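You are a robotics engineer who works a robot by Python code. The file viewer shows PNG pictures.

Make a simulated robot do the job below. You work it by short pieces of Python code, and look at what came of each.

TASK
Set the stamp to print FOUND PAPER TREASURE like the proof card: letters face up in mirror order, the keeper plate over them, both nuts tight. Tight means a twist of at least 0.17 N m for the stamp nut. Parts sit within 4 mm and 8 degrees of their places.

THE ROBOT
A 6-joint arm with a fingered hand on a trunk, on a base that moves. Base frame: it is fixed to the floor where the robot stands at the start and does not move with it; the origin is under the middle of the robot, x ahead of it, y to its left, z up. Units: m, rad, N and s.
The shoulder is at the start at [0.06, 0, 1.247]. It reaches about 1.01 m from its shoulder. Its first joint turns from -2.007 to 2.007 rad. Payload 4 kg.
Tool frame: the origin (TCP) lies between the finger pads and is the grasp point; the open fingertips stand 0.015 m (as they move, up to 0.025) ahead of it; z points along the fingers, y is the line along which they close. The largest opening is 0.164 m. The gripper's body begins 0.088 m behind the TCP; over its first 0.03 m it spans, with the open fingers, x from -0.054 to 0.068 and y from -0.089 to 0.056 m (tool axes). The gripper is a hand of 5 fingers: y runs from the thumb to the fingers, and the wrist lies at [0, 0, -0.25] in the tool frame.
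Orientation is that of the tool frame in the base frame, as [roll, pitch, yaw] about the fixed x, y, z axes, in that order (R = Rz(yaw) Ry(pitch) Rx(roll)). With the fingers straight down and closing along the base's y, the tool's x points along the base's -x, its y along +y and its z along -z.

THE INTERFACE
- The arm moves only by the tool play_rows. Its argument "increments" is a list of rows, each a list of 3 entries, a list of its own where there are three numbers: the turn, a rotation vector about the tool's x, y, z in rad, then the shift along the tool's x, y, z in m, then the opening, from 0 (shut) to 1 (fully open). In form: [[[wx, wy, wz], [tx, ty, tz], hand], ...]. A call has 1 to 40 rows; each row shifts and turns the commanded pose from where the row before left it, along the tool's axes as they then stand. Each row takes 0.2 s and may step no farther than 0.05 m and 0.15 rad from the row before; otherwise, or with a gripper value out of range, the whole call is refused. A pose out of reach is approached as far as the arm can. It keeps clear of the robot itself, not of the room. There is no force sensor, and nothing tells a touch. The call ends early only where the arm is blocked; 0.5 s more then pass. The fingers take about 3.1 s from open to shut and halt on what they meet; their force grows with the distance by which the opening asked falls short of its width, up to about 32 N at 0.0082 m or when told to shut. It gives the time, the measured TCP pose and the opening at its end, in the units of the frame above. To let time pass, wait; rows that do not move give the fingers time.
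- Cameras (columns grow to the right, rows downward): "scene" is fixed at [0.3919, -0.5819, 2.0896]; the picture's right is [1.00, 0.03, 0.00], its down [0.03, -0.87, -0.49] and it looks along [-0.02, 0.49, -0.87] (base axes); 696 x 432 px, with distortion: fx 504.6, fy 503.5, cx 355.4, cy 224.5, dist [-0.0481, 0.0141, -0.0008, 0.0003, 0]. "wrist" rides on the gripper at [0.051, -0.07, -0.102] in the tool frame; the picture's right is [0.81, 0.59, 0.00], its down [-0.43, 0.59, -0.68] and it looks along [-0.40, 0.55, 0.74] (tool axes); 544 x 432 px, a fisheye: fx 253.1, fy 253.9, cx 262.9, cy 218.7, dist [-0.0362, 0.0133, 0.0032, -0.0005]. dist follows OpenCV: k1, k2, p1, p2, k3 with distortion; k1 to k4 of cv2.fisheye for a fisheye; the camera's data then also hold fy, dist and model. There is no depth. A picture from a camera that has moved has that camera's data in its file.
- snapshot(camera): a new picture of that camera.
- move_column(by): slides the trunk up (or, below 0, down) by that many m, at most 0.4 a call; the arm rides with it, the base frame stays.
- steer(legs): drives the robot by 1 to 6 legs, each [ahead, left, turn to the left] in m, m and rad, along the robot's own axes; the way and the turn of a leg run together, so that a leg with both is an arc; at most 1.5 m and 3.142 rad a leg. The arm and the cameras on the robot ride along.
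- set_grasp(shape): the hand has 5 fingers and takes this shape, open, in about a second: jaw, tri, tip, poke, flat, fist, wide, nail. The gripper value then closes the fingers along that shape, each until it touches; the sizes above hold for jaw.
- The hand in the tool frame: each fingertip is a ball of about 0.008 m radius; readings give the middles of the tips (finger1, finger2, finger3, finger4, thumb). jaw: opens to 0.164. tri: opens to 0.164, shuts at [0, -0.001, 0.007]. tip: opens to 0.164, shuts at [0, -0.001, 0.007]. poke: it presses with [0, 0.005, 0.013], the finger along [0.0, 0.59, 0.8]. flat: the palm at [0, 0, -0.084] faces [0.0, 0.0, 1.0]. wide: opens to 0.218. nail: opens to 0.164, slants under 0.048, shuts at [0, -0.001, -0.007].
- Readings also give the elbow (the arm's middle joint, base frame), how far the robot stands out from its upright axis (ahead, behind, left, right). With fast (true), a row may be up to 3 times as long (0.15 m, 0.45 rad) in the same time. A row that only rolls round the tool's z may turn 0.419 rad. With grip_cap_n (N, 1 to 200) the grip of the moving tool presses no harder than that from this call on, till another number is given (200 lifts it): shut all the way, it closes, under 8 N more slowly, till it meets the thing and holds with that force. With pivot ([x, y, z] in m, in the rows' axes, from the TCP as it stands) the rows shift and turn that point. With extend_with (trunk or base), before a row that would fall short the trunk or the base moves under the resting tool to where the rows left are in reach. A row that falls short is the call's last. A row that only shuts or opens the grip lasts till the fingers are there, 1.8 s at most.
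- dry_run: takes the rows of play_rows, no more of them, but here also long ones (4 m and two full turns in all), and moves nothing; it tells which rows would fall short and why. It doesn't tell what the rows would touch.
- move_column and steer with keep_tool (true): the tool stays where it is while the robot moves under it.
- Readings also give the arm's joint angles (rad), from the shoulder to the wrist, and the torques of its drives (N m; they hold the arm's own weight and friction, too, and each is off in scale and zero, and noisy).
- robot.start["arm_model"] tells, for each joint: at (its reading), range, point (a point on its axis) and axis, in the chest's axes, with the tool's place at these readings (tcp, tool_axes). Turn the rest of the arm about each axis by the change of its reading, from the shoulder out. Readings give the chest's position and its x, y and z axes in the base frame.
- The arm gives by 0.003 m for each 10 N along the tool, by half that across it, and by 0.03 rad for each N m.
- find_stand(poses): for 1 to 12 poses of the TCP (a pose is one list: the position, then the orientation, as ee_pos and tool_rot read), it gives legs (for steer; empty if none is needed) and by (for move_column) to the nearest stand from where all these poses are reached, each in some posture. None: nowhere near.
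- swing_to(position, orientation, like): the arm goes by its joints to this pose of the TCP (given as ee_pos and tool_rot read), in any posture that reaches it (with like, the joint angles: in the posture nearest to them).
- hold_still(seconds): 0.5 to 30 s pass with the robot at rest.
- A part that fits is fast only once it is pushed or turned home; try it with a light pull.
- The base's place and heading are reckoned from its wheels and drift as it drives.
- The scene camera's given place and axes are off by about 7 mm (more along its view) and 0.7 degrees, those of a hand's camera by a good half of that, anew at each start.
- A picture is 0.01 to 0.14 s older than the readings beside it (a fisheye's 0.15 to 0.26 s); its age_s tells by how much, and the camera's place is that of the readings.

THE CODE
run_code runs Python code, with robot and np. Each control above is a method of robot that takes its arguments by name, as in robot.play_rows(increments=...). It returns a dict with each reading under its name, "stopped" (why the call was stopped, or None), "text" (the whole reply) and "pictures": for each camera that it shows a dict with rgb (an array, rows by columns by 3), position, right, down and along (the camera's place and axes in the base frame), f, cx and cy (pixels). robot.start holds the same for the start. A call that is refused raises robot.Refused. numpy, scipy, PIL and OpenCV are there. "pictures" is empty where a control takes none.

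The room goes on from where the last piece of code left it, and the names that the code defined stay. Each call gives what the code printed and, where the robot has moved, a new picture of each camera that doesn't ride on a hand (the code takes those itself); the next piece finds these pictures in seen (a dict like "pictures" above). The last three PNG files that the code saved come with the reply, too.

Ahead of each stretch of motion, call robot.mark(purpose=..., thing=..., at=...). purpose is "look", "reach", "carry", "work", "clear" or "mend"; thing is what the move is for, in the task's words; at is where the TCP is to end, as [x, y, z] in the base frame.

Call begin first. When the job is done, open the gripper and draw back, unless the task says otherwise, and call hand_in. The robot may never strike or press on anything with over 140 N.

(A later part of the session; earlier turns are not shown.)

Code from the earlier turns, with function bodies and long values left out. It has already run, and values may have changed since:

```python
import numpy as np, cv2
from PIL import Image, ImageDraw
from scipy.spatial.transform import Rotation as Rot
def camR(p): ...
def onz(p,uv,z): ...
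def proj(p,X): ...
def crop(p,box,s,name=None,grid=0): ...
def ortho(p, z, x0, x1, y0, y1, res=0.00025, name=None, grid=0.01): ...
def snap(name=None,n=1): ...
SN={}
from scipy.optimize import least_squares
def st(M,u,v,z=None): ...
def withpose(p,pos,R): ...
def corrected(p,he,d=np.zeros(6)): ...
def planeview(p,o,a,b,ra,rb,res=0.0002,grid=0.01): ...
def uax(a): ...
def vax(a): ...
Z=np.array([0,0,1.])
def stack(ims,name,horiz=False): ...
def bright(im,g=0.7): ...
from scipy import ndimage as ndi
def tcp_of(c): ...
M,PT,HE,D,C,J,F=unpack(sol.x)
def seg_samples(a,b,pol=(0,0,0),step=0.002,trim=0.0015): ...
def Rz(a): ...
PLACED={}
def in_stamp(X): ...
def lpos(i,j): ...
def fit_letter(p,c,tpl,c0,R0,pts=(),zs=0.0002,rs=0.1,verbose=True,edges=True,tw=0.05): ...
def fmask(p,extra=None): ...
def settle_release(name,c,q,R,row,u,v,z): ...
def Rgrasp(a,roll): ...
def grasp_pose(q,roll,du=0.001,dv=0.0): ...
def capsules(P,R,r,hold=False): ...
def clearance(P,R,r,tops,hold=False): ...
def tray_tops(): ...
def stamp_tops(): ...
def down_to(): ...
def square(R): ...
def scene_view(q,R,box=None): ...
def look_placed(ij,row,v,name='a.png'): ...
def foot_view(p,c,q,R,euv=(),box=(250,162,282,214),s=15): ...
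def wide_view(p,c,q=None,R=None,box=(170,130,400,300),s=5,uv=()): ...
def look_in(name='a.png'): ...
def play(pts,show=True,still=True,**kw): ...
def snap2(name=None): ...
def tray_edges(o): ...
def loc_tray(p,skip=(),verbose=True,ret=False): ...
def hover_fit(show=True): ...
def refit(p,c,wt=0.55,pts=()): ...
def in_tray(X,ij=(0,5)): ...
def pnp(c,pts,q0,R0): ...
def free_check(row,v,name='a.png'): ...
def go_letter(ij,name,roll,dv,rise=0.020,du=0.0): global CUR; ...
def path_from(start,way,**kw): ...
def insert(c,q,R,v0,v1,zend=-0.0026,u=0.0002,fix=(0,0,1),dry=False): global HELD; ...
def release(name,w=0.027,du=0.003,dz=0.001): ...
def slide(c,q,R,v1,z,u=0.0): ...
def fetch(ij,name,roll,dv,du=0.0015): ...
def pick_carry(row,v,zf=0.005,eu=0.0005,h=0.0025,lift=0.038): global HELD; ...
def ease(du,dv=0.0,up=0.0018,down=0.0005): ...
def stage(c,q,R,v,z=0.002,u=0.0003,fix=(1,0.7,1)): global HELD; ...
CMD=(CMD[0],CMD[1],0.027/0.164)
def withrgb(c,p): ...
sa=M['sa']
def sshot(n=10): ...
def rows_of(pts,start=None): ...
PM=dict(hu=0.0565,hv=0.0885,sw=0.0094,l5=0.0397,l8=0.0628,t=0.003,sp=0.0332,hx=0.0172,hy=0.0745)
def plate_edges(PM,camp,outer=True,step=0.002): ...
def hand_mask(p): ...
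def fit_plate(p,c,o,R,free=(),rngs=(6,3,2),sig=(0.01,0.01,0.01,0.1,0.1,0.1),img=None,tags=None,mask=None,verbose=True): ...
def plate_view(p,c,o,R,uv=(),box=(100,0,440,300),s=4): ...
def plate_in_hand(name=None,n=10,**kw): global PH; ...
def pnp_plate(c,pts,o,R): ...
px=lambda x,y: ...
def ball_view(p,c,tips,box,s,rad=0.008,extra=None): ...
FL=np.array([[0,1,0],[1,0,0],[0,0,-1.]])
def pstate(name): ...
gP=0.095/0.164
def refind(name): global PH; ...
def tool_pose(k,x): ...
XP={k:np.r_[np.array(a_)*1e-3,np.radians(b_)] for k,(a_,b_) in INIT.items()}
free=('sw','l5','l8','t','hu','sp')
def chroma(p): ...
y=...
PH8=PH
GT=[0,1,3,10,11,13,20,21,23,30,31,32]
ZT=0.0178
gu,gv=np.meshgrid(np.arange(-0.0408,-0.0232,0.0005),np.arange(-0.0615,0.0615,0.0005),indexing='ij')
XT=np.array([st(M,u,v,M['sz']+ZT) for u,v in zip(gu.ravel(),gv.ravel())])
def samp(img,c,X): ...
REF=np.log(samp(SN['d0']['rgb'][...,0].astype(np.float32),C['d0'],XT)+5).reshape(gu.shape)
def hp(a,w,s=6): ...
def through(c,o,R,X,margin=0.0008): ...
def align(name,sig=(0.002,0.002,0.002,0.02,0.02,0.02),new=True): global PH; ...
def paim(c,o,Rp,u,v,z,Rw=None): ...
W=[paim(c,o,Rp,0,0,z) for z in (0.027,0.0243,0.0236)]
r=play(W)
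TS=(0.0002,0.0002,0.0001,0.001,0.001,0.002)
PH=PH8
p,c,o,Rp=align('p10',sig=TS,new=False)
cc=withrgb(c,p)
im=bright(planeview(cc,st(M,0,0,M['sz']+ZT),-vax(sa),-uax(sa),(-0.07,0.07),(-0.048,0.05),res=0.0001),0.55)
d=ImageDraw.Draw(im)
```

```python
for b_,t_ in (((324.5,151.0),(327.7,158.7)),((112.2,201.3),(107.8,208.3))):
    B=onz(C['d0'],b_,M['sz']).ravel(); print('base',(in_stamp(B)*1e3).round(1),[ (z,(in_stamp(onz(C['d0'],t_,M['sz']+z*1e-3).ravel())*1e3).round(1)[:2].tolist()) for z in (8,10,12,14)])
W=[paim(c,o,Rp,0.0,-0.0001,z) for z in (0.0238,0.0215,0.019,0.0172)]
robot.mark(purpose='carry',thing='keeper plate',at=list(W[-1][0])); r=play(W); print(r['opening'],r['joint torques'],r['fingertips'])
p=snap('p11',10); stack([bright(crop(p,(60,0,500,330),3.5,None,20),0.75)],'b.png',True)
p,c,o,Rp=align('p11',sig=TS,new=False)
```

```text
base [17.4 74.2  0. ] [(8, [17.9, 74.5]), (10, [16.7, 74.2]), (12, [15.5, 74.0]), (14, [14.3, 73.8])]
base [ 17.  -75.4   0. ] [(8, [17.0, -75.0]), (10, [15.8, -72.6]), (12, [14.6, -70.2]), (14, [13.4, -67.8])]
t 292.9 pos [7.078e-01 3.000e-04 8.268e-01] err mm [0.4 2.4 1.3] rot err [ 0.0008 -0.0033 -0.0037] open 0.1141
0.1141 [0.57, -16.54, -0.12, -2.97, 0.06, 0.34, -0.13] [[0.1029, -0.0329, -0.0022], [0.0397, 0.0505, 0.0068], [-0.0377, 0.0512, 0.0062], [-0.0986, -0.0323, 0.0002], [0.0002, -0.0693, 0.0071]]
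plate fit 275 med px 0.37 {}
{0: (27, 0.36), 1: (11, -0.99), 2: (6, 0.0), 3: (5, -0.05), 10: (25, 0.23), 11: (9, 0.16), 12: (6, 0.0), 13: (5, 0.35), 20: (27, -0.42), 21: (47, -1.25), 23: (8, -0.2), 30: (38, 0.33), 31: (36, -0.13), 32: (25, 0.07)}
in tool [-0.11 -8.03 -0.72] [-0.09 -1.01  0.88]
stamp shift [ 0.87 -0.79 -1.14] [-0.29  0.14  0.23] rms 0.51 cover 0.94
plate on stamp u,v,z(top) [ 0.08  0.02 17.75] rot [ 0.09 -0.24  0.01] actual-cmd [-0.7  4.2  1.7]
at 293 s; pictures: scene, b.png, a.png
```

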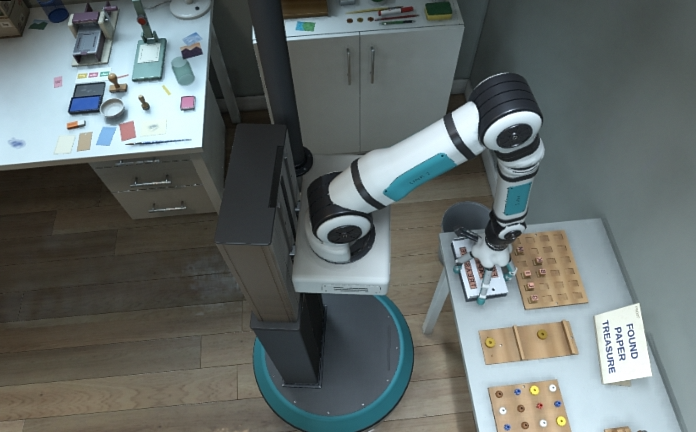

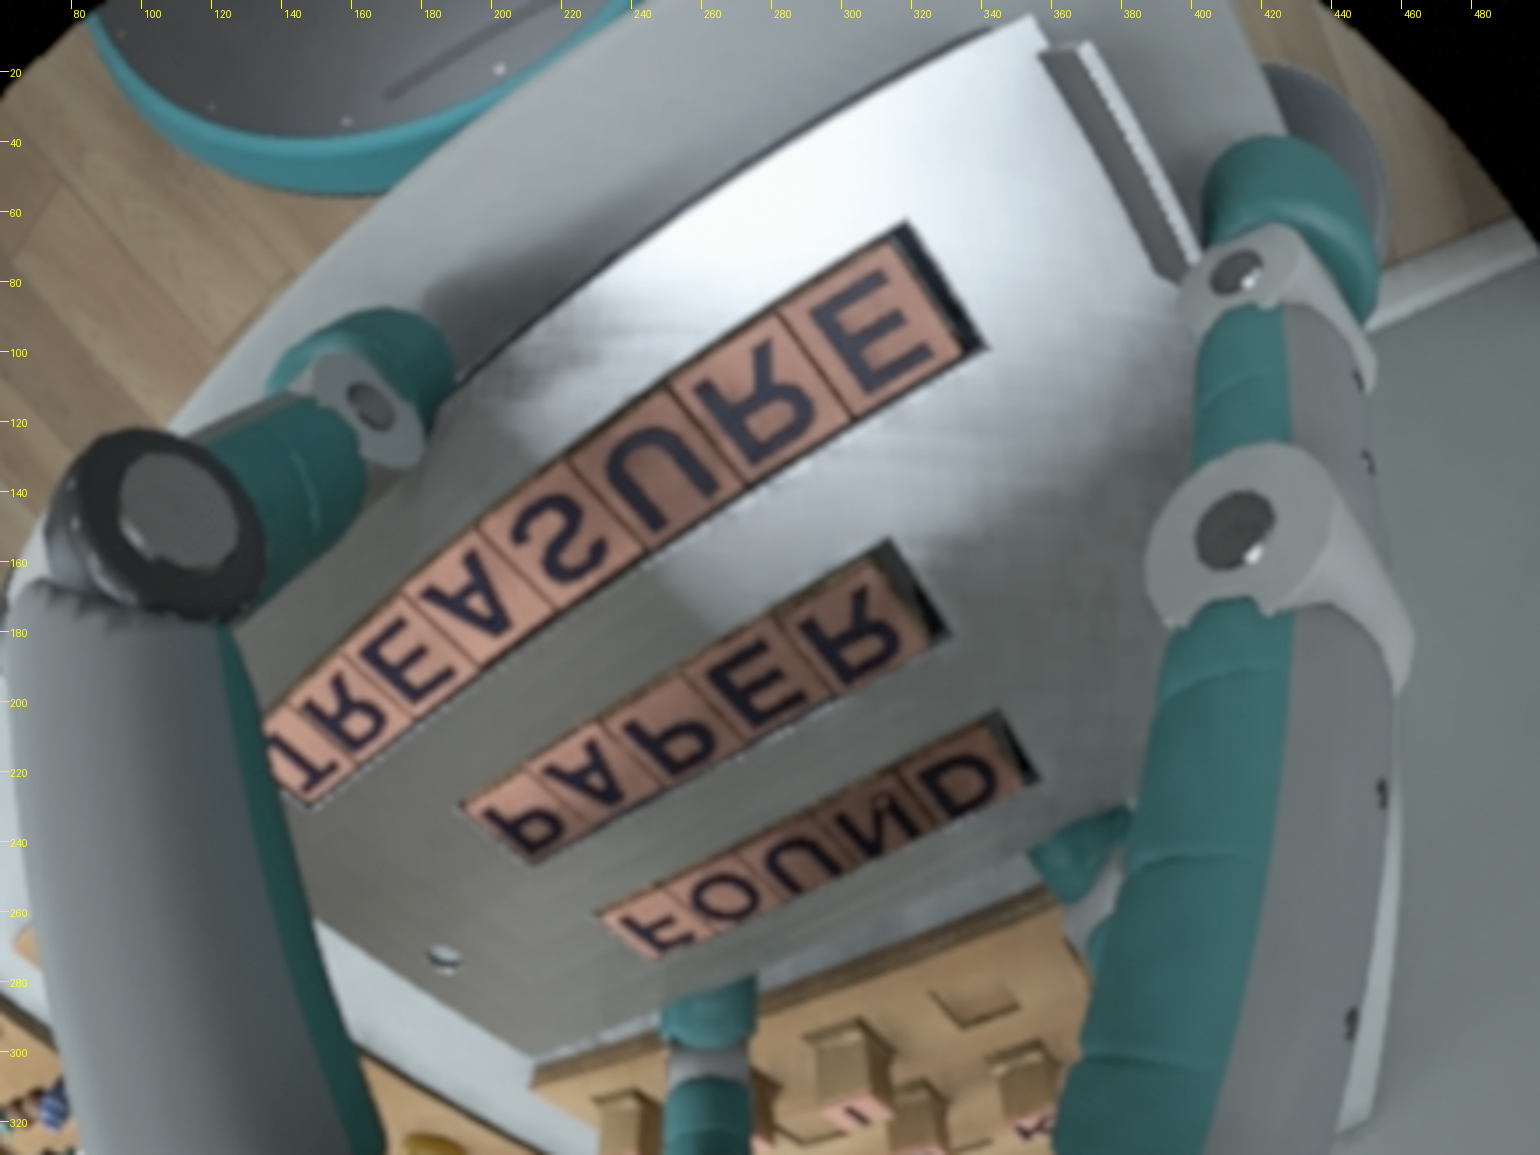

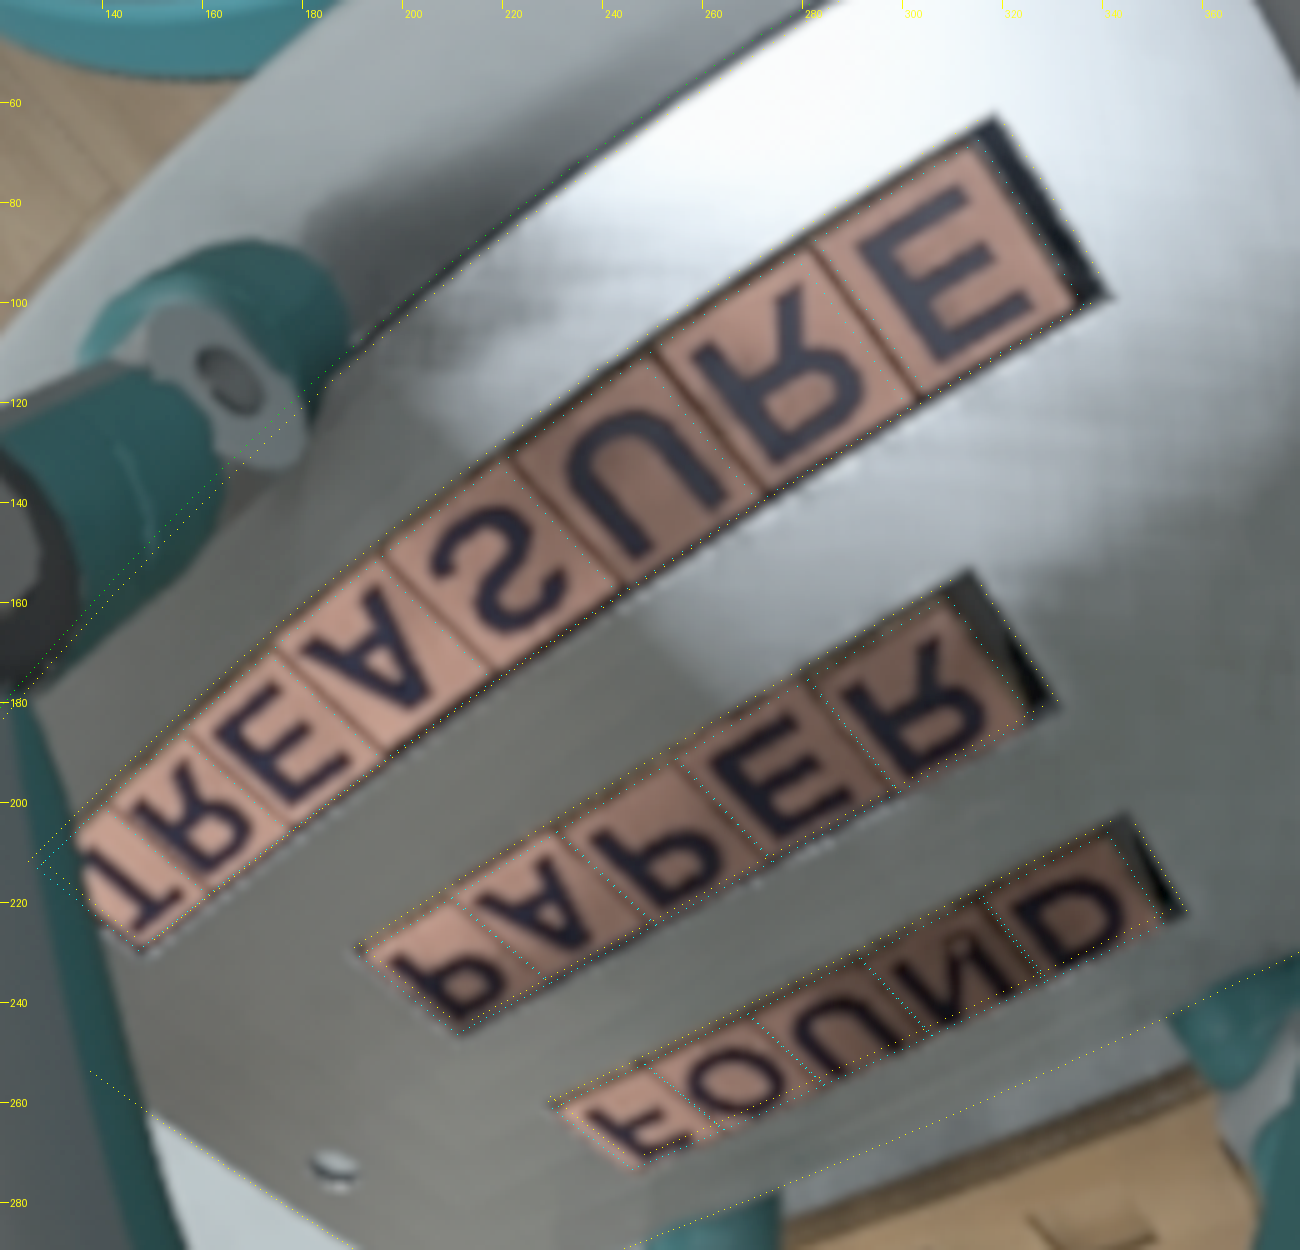

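```python
W=[paim(c,o,Rp,-0.0003,0.0,z) for z in (0.0158,0.0143,0.0138)]
robot.mark(purpose='carry',thing='keeper plate',at=list(W[-1][0])); r=play(W); print(r['opening'],r['joint torques'],r['fingertips'])
p,c,o,Rp=align('p12',sig=TS)
```

```text
t 293.9 pos [0.7084 0.0014 0.8244] err mm [1.4 3.6 2.9] rot err [ 0.0041 -0.0131 -0.0015] open 0.1141
0.1141 [-0.16, -14.62, -0.33, -1.94, -0.02, 0.87, -0.14] [[0.1029, -0.0329, -0.0022], [0.0388, 0.0514, 0.0064], [-0.0371, 0.0521, 0.0055], [-0.0986, -0.0323, 0.0002], [0.0002, -0.0693, 0.0071]]
plate fit 290 med px 0.29 {}
{0: (36, 0.4), 1: (20, -0.83), 2: (6, 0.0), 3: (6, -0.24), 10: (27, 0.22), 11: (17, -1.29), 12: (7, 0.0), 13: (5, 0.1), 20: (27, -0.39), 21: (37, 0.15), 23: (8, -0.08), 30: (38, 0.09), 31: (32, -0.24), 32: (24, 0.1)}
in tool [-0.11 -7.89 -0.62] [-0.22 -1.05  0.9 ]
stamp shift [-0.27 -0.23  0.47] [-0.14  0.01 -0.16] rms 0.53 cover 0.9
plate on stamp u,v,z(top) [ 0.93  0.66 13.69] rot [-0.27 -0.47  0.21] actual-cmd [0.3 5.  1.8]
at 294 s; pictures: scene, a.png
```

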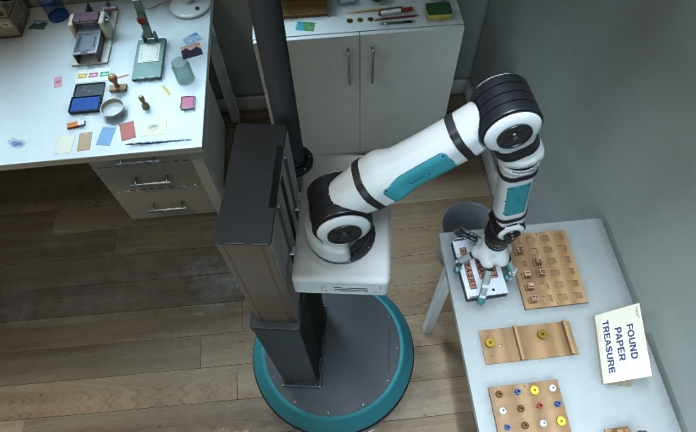

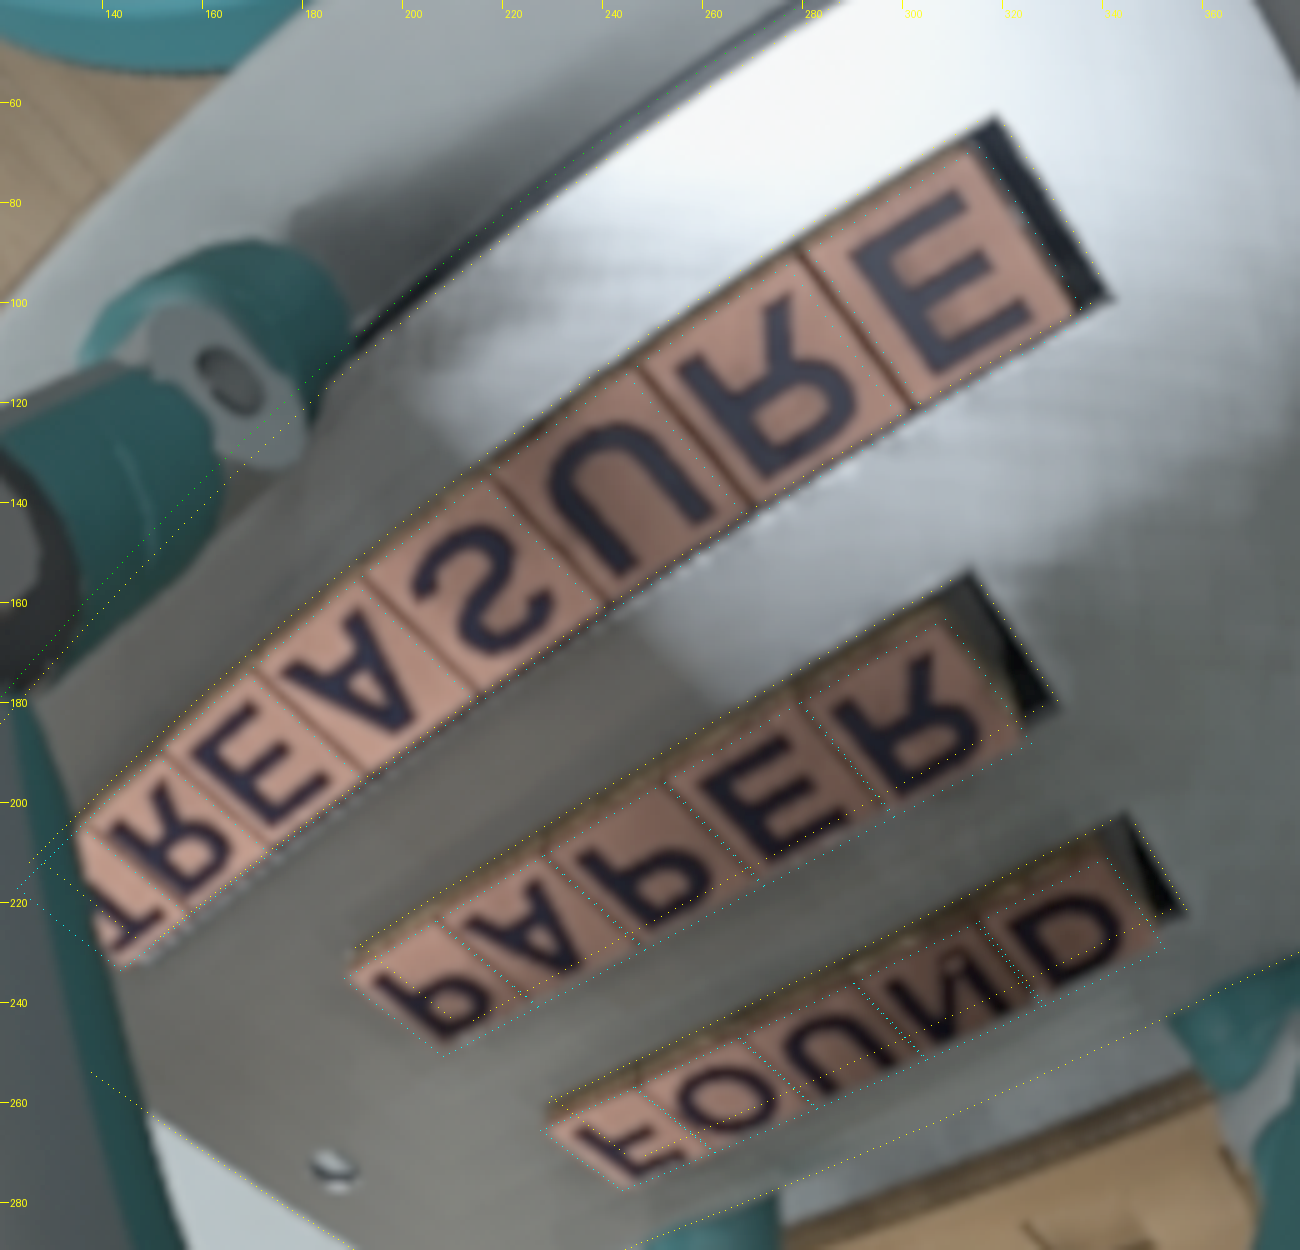

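```python
t=CMD[0]+0.001*Z-0.0007*uax(sa)-0.0004*vax(sa)
robot.mark(purpose='carry',thing='keeper plate',at=list(t))
r=play([(t,CMD[1],gP)]*2,still=False); print(r['joint torques'])
p,c,o,Rp=align('p13',sig=TS); e=in_stamp(o)
if abs(e[0]+0.0002)<0.0008 and abs(e[1])<0.0008:
    robot.mark(purpose='clear',thing='keeper plate',at=list(t))
    r=play([(t,CMD[1],0.134/0.164)]*2,still=False); print(r['opening'],r['fingertips'],r['joint torques'])
    p=snap('p14',10); stack([bright(crop(p,(60,0,500,330),3.5,None,20),0.75)],'b.png',True)
```

```text
t 294.5 pos [ 0.7092 -0.      0.8243] err mm [2.8 2.7 1.8] rot err [ 0.0041 -0.0131 -0.0015] open 0.1142
[1.52, -14.25, -0.36, -1.37, 0.17, 1.01, -0.18]
plate fit 306 med px 0.32 {}
{0: (37, 0.44), 1: (20, -0.82), 2: (6, 0.0), 3: (5, -0.28), 10: (33, -0.84), 11: (18, -1.24), 12: (7, 0.0), 13: (5, 0.07), 20: (29, -0.31), 21: (41, 0.25), 23: (8, -0.06), 30: (38, 0.13), 31: (34, -0.18), 32: (25, 0.07)}
in tool [-0.12 -7.83 -0.59] [-0.25 -1.07  0.92]
stamp shift [ 0.08 -1.31  1.97] [-0.11  0.01 -0.16] rms 0.53 cover 0.9
plate on stamp u,v,z(top) [ 1.    0.8  13.65] rot [-0.26 -0.53  0.33] actual-cmd [0.9 5.7 0.8]
at 295 s; pictures: scene, a.png
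```

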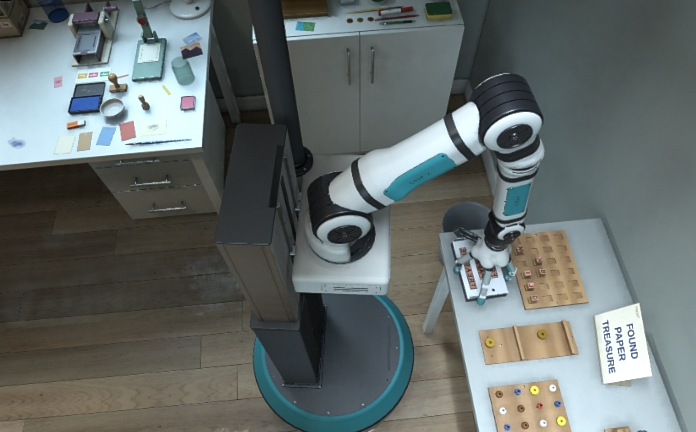

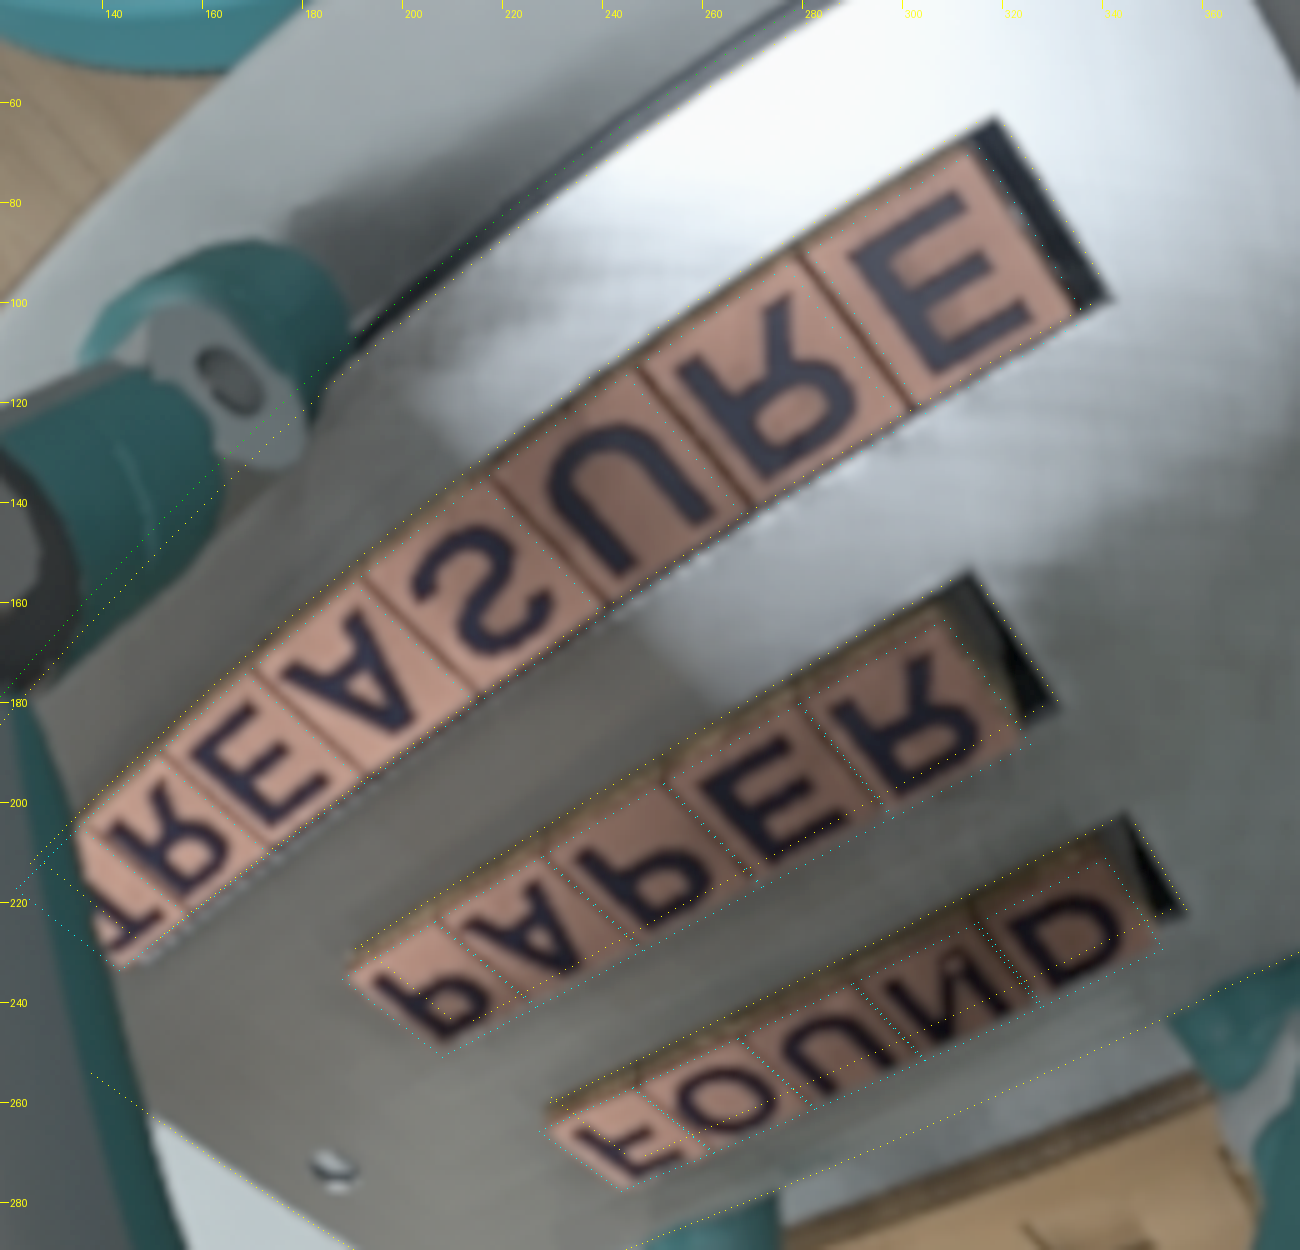

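```python
t=CMD[0]+0.0021*Z+0.0003*uax(sa)+0.0002*vax(sa)
robot.mark(purpose='carry',thing='keeper plate',at=list(t))
r=play([(t,CMD[1],gP)]*3,still=False); print(r['joint torques'])
p,c,o,Rp=align('p13',sig=TS); e=in_stamp(o)
```

```text
t 295.2 pos [7.084e-01 6.000e-04 8.260e-01] err mm [1.7 3.1 1.4] rot err [ 0.0034 -0.0091 -0.0035] open 0.1143
[1.07, -15.06, -0.97, -1.72, 0.0, 0.96, -0.21]
plate fit 304 med px 0.2 {}
{0: (39, 0.19), 1: (23, -0.11), 2: (5, 0.0), 3: (6, -0.13), 10: (36, 0.22), 11: (17, -1.11), 12: (1, 0.0), 13: (5, 0.24), 20: (36, -0.45), 21: (35, 0.02), 23: (8, -0.06), 30: (38, 0.16), 31: (31, -0.36), 32: (24, 0.1)}
in tool [-0.07 -7.8  -0.47] [-0.27 -1.09  0.87]
stamp shift [-0.36 -0.53 -0.18] [-0.11  0.01 -0.25] rms 0.56 cover 0.92
plate on stamp u,v,z(top) [ 0.21  0.31 15.01] rot [-0.32 -0.07  0.37] actual-cmd [-0.1  4.8  0.1]
at 295 s; pictures: scene, a.png
```

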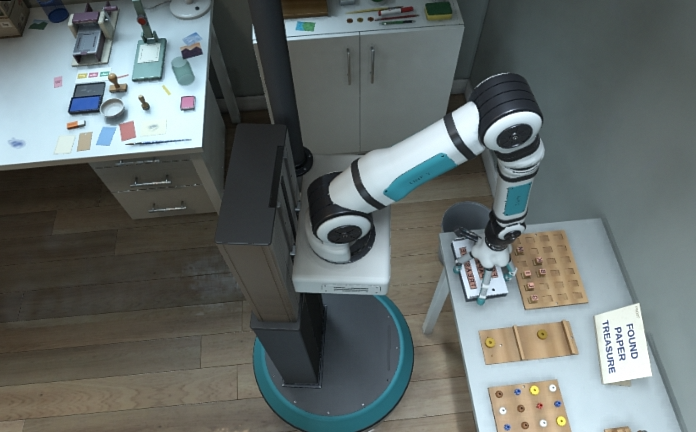

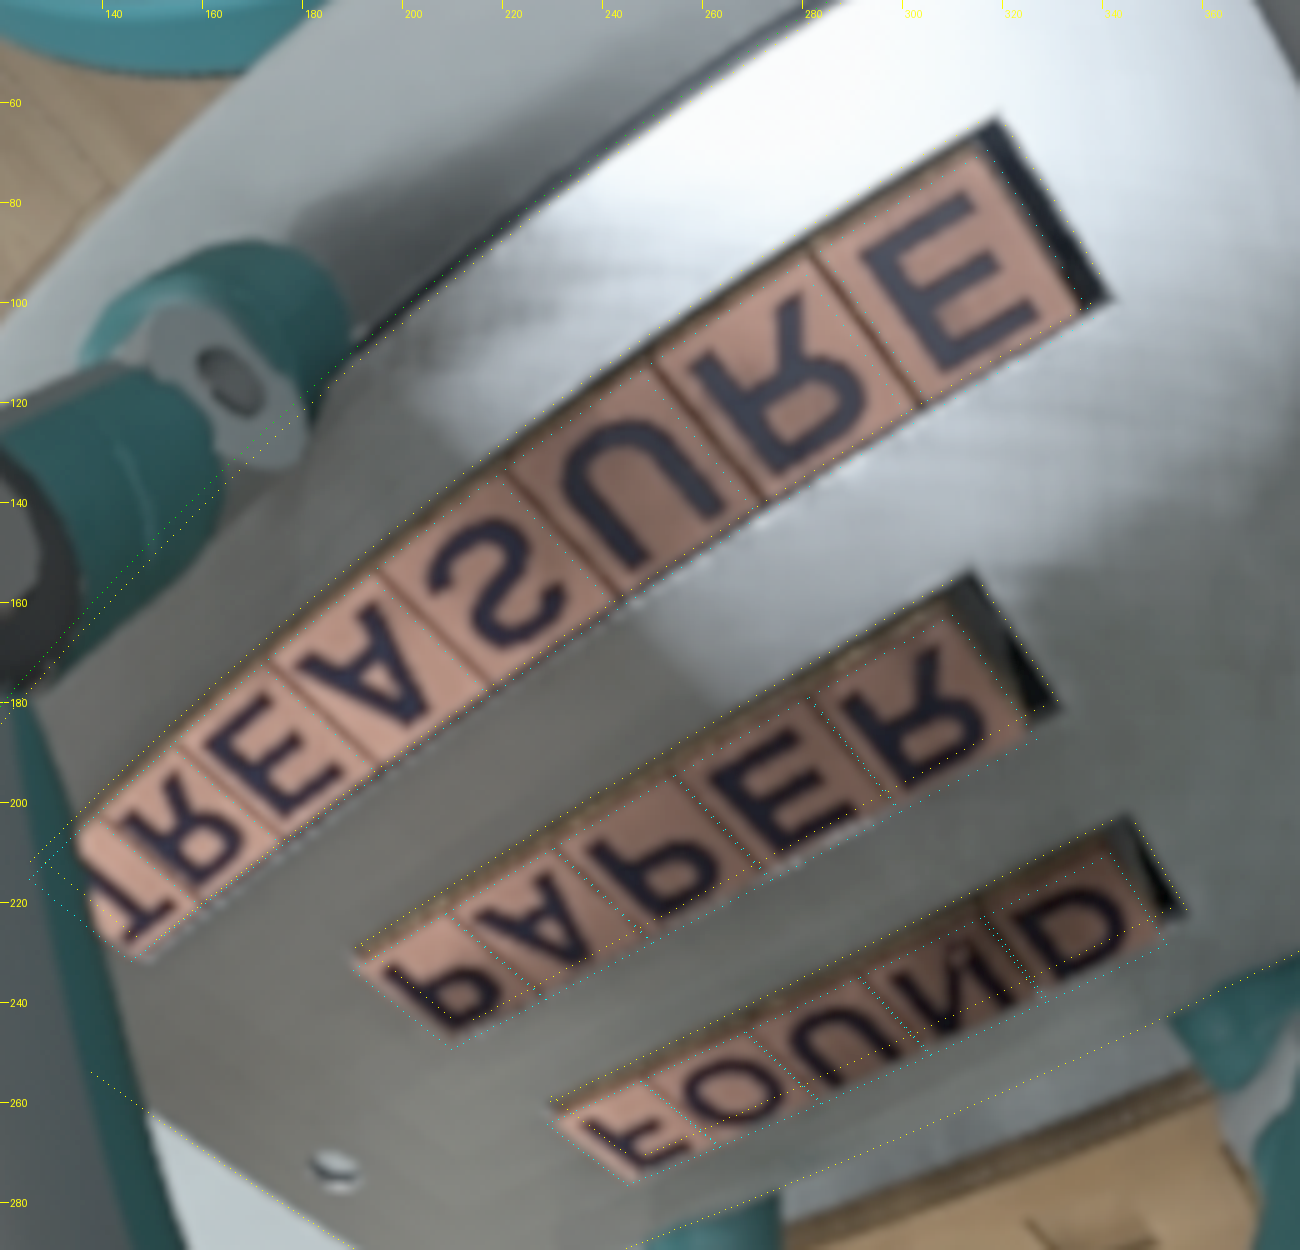

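```python
robot.mark(purpose='clear',thing='keeper plate',at=list(CMD[0]))
r=play([(CMD[0],CMD[1],0.134/0.164)]*2,still=False); print(r['opening'],r['fingertips'],r['joint torques'])
p=snap('p14',10); stack([bright(crop(p,(60,0,500,330),3.5,None,20),0.75)],'b.png',True)
S1=sshot(); stack([crop(S1,(440,220,530,315),10)],'a.png',True)
```

```text
t 296.8 pos [7.061e-01 3.000e-04 8.257e-01] err mm [-0.6  2.8  1.1] rot err [ 0.0004 -0.0036 -0.0015] open 0.135
0.135 [[0.1115, -0.0364, -0.0102], [0.0443, 0.0616, 0.0072], [-0.0437, 0.0605, 0.006], [-0.1123, -0.0371, -0.0102], [0.0003, -0.0752, 0.0075]] [1.36, -16.97, -0.3, -3.7, 0.22, 0.14, -0.18]
at 297 s; pictures: scene, b.png, a.png
```

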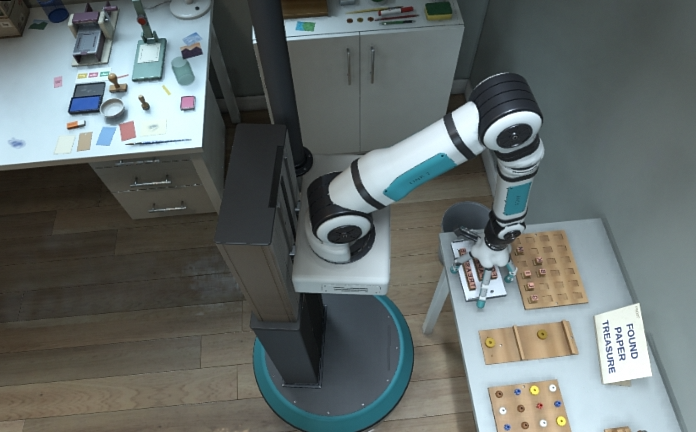

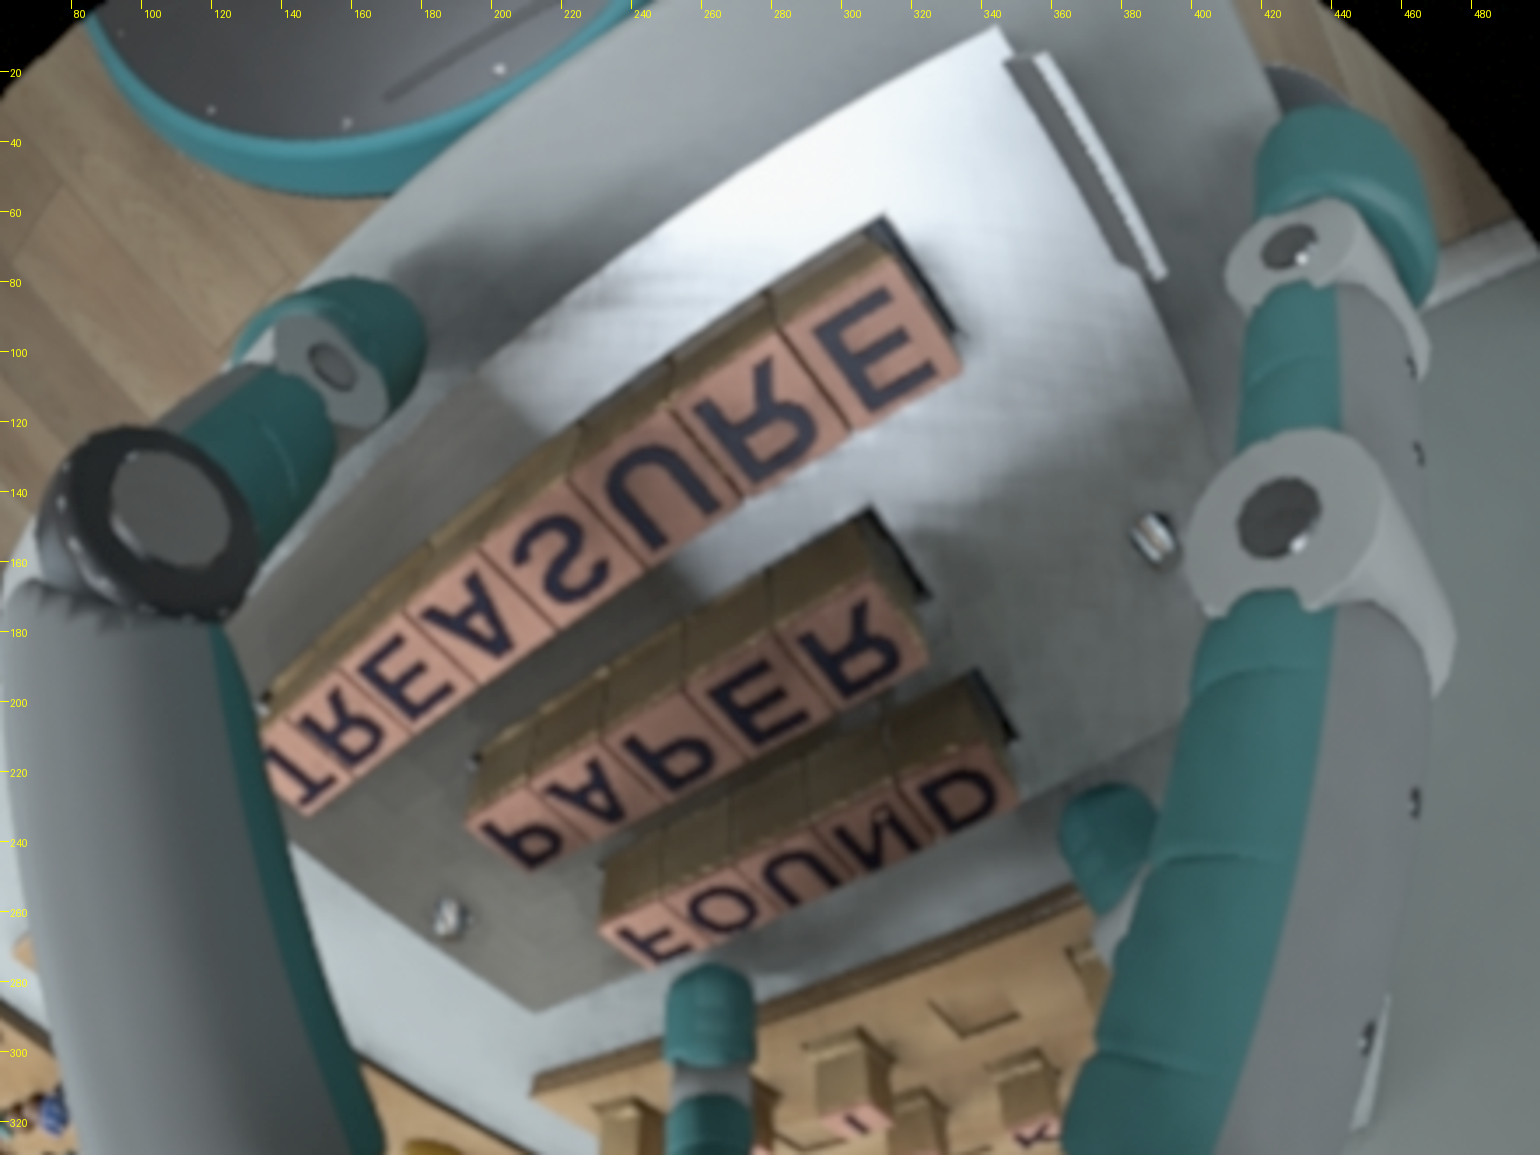

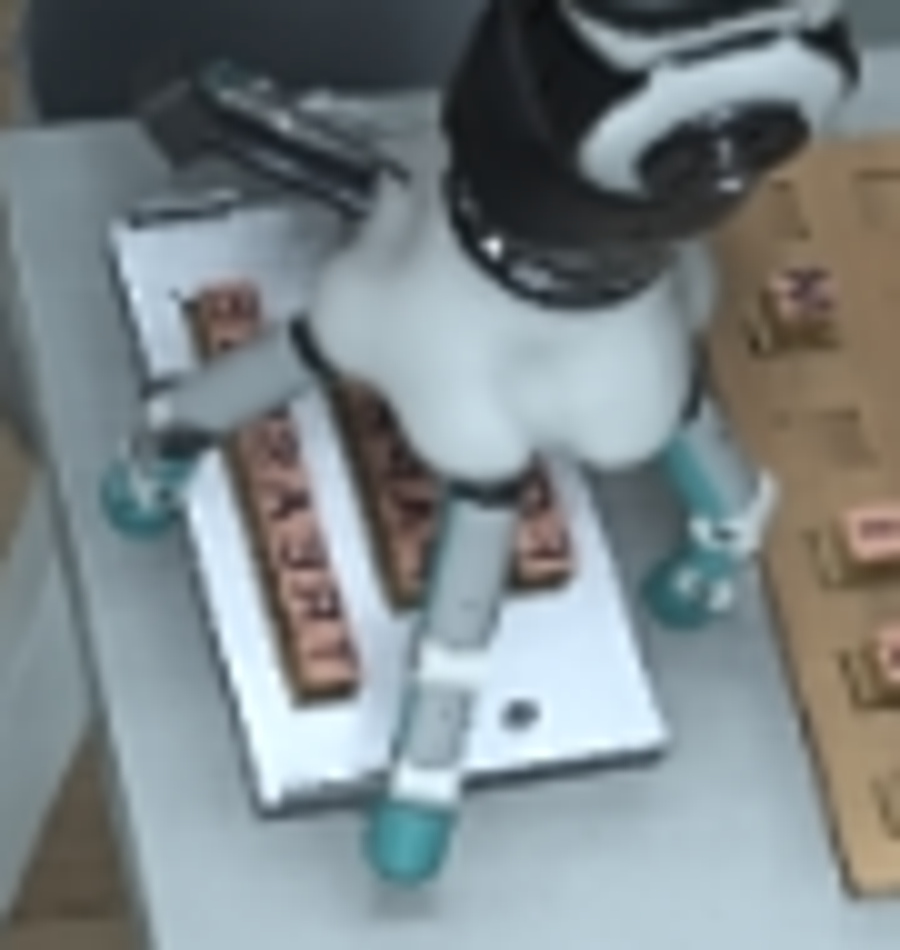

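```python
c=corrected(p,HE); P,Rt=tcp_of(c); o0=st(M,0,0,M['sz']+0.0035); PH=(Rt.T@(o0-P),Rt.T@Rz(sa))
o,Rp,uv=fit_plate(p,c,o0,Rz(sa),rngs=(4,2.5,1.5),tags=[0,3,10,13,20,23,30,31,32,33],sig=(0.002,0.002,0.002,0.01,0.01,0.01)); PH=(Rt.T@(o-P),Rt.T@Rp)
GT=[0,3,10,13,20,23,30,31,32,33]
_thr=through; through=lambda c,o,R,X,margin=0:np.ones(len(X),bool)
p,c,o,Rp=align('p14',new=False,sig=(0.001,)*3+(0.005,)*3); through=_thr; C['p14']=c; PLO=(o.copy(),Rp.copy())
stack([bright(crop(p,(372,135,408,171),20,None,5),0.8),bright(crop(p,(170,245,206,281),20,None,5),0.8)],'b.png',True)
stack([ortho(S1,0.812,0.67,0.97,-0.28,-0.13,res=0.0003),bright(crop(SN['p7'],(445,65,505,135),10,None,10),0.7),bright(crop(SN['p3'],(235,175,300,230),10,None,10),0.5)],'c.png',True)
```

```text
plate fit 369 med px 0.2 {}
{0: (34, 0.25), 1: (19, 0.0), 2: (2, 0.0), 3: (8, -0.09), 10: (37, 0.09), 11: (12, 0.0), 13: (6, 0.17), 20: (57, -0.3), 21: (15, 0.0), 22: (4, 0.0), 23: (8, -0.15), 30: (58, 0.2), 31: (70, -0.08), 32: (29, 0.07), 33: (10, 0.01)}
plate fit 369 med px 0.21 {}
{0: (34, 0.25), 1: (19, 0.0), 2: (2, 0.0), 3: (8, -0.09), 10: (37, 0.1), 11: (11, 0.0), 13: (6, 0.17), 20: (57, -0.35), 21: (16, 0.0), 22: (4, 0.0), 23: (8, -0.11), 30: (58, 0.2), 31: (70, -0.1), 32: (29, 0.07), 33: (10, 0.0)}
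in tool [-1.03 -7.54 11.32] [ 0.48 -1.42  0.94]
stamp shift [ 0.59 -1.15  0.55] [ 0.03 -0.04 -0.27] rms 0.45 cover 0.92
plate on stamp u,v,z(top) [-1.21 -0.    3.06] rot [ 0.26 -0.12  0.49] actual-cmd [-1.6  5.2 -0.1]
at 297 s; pictures: a.png, b.png, c.png
```

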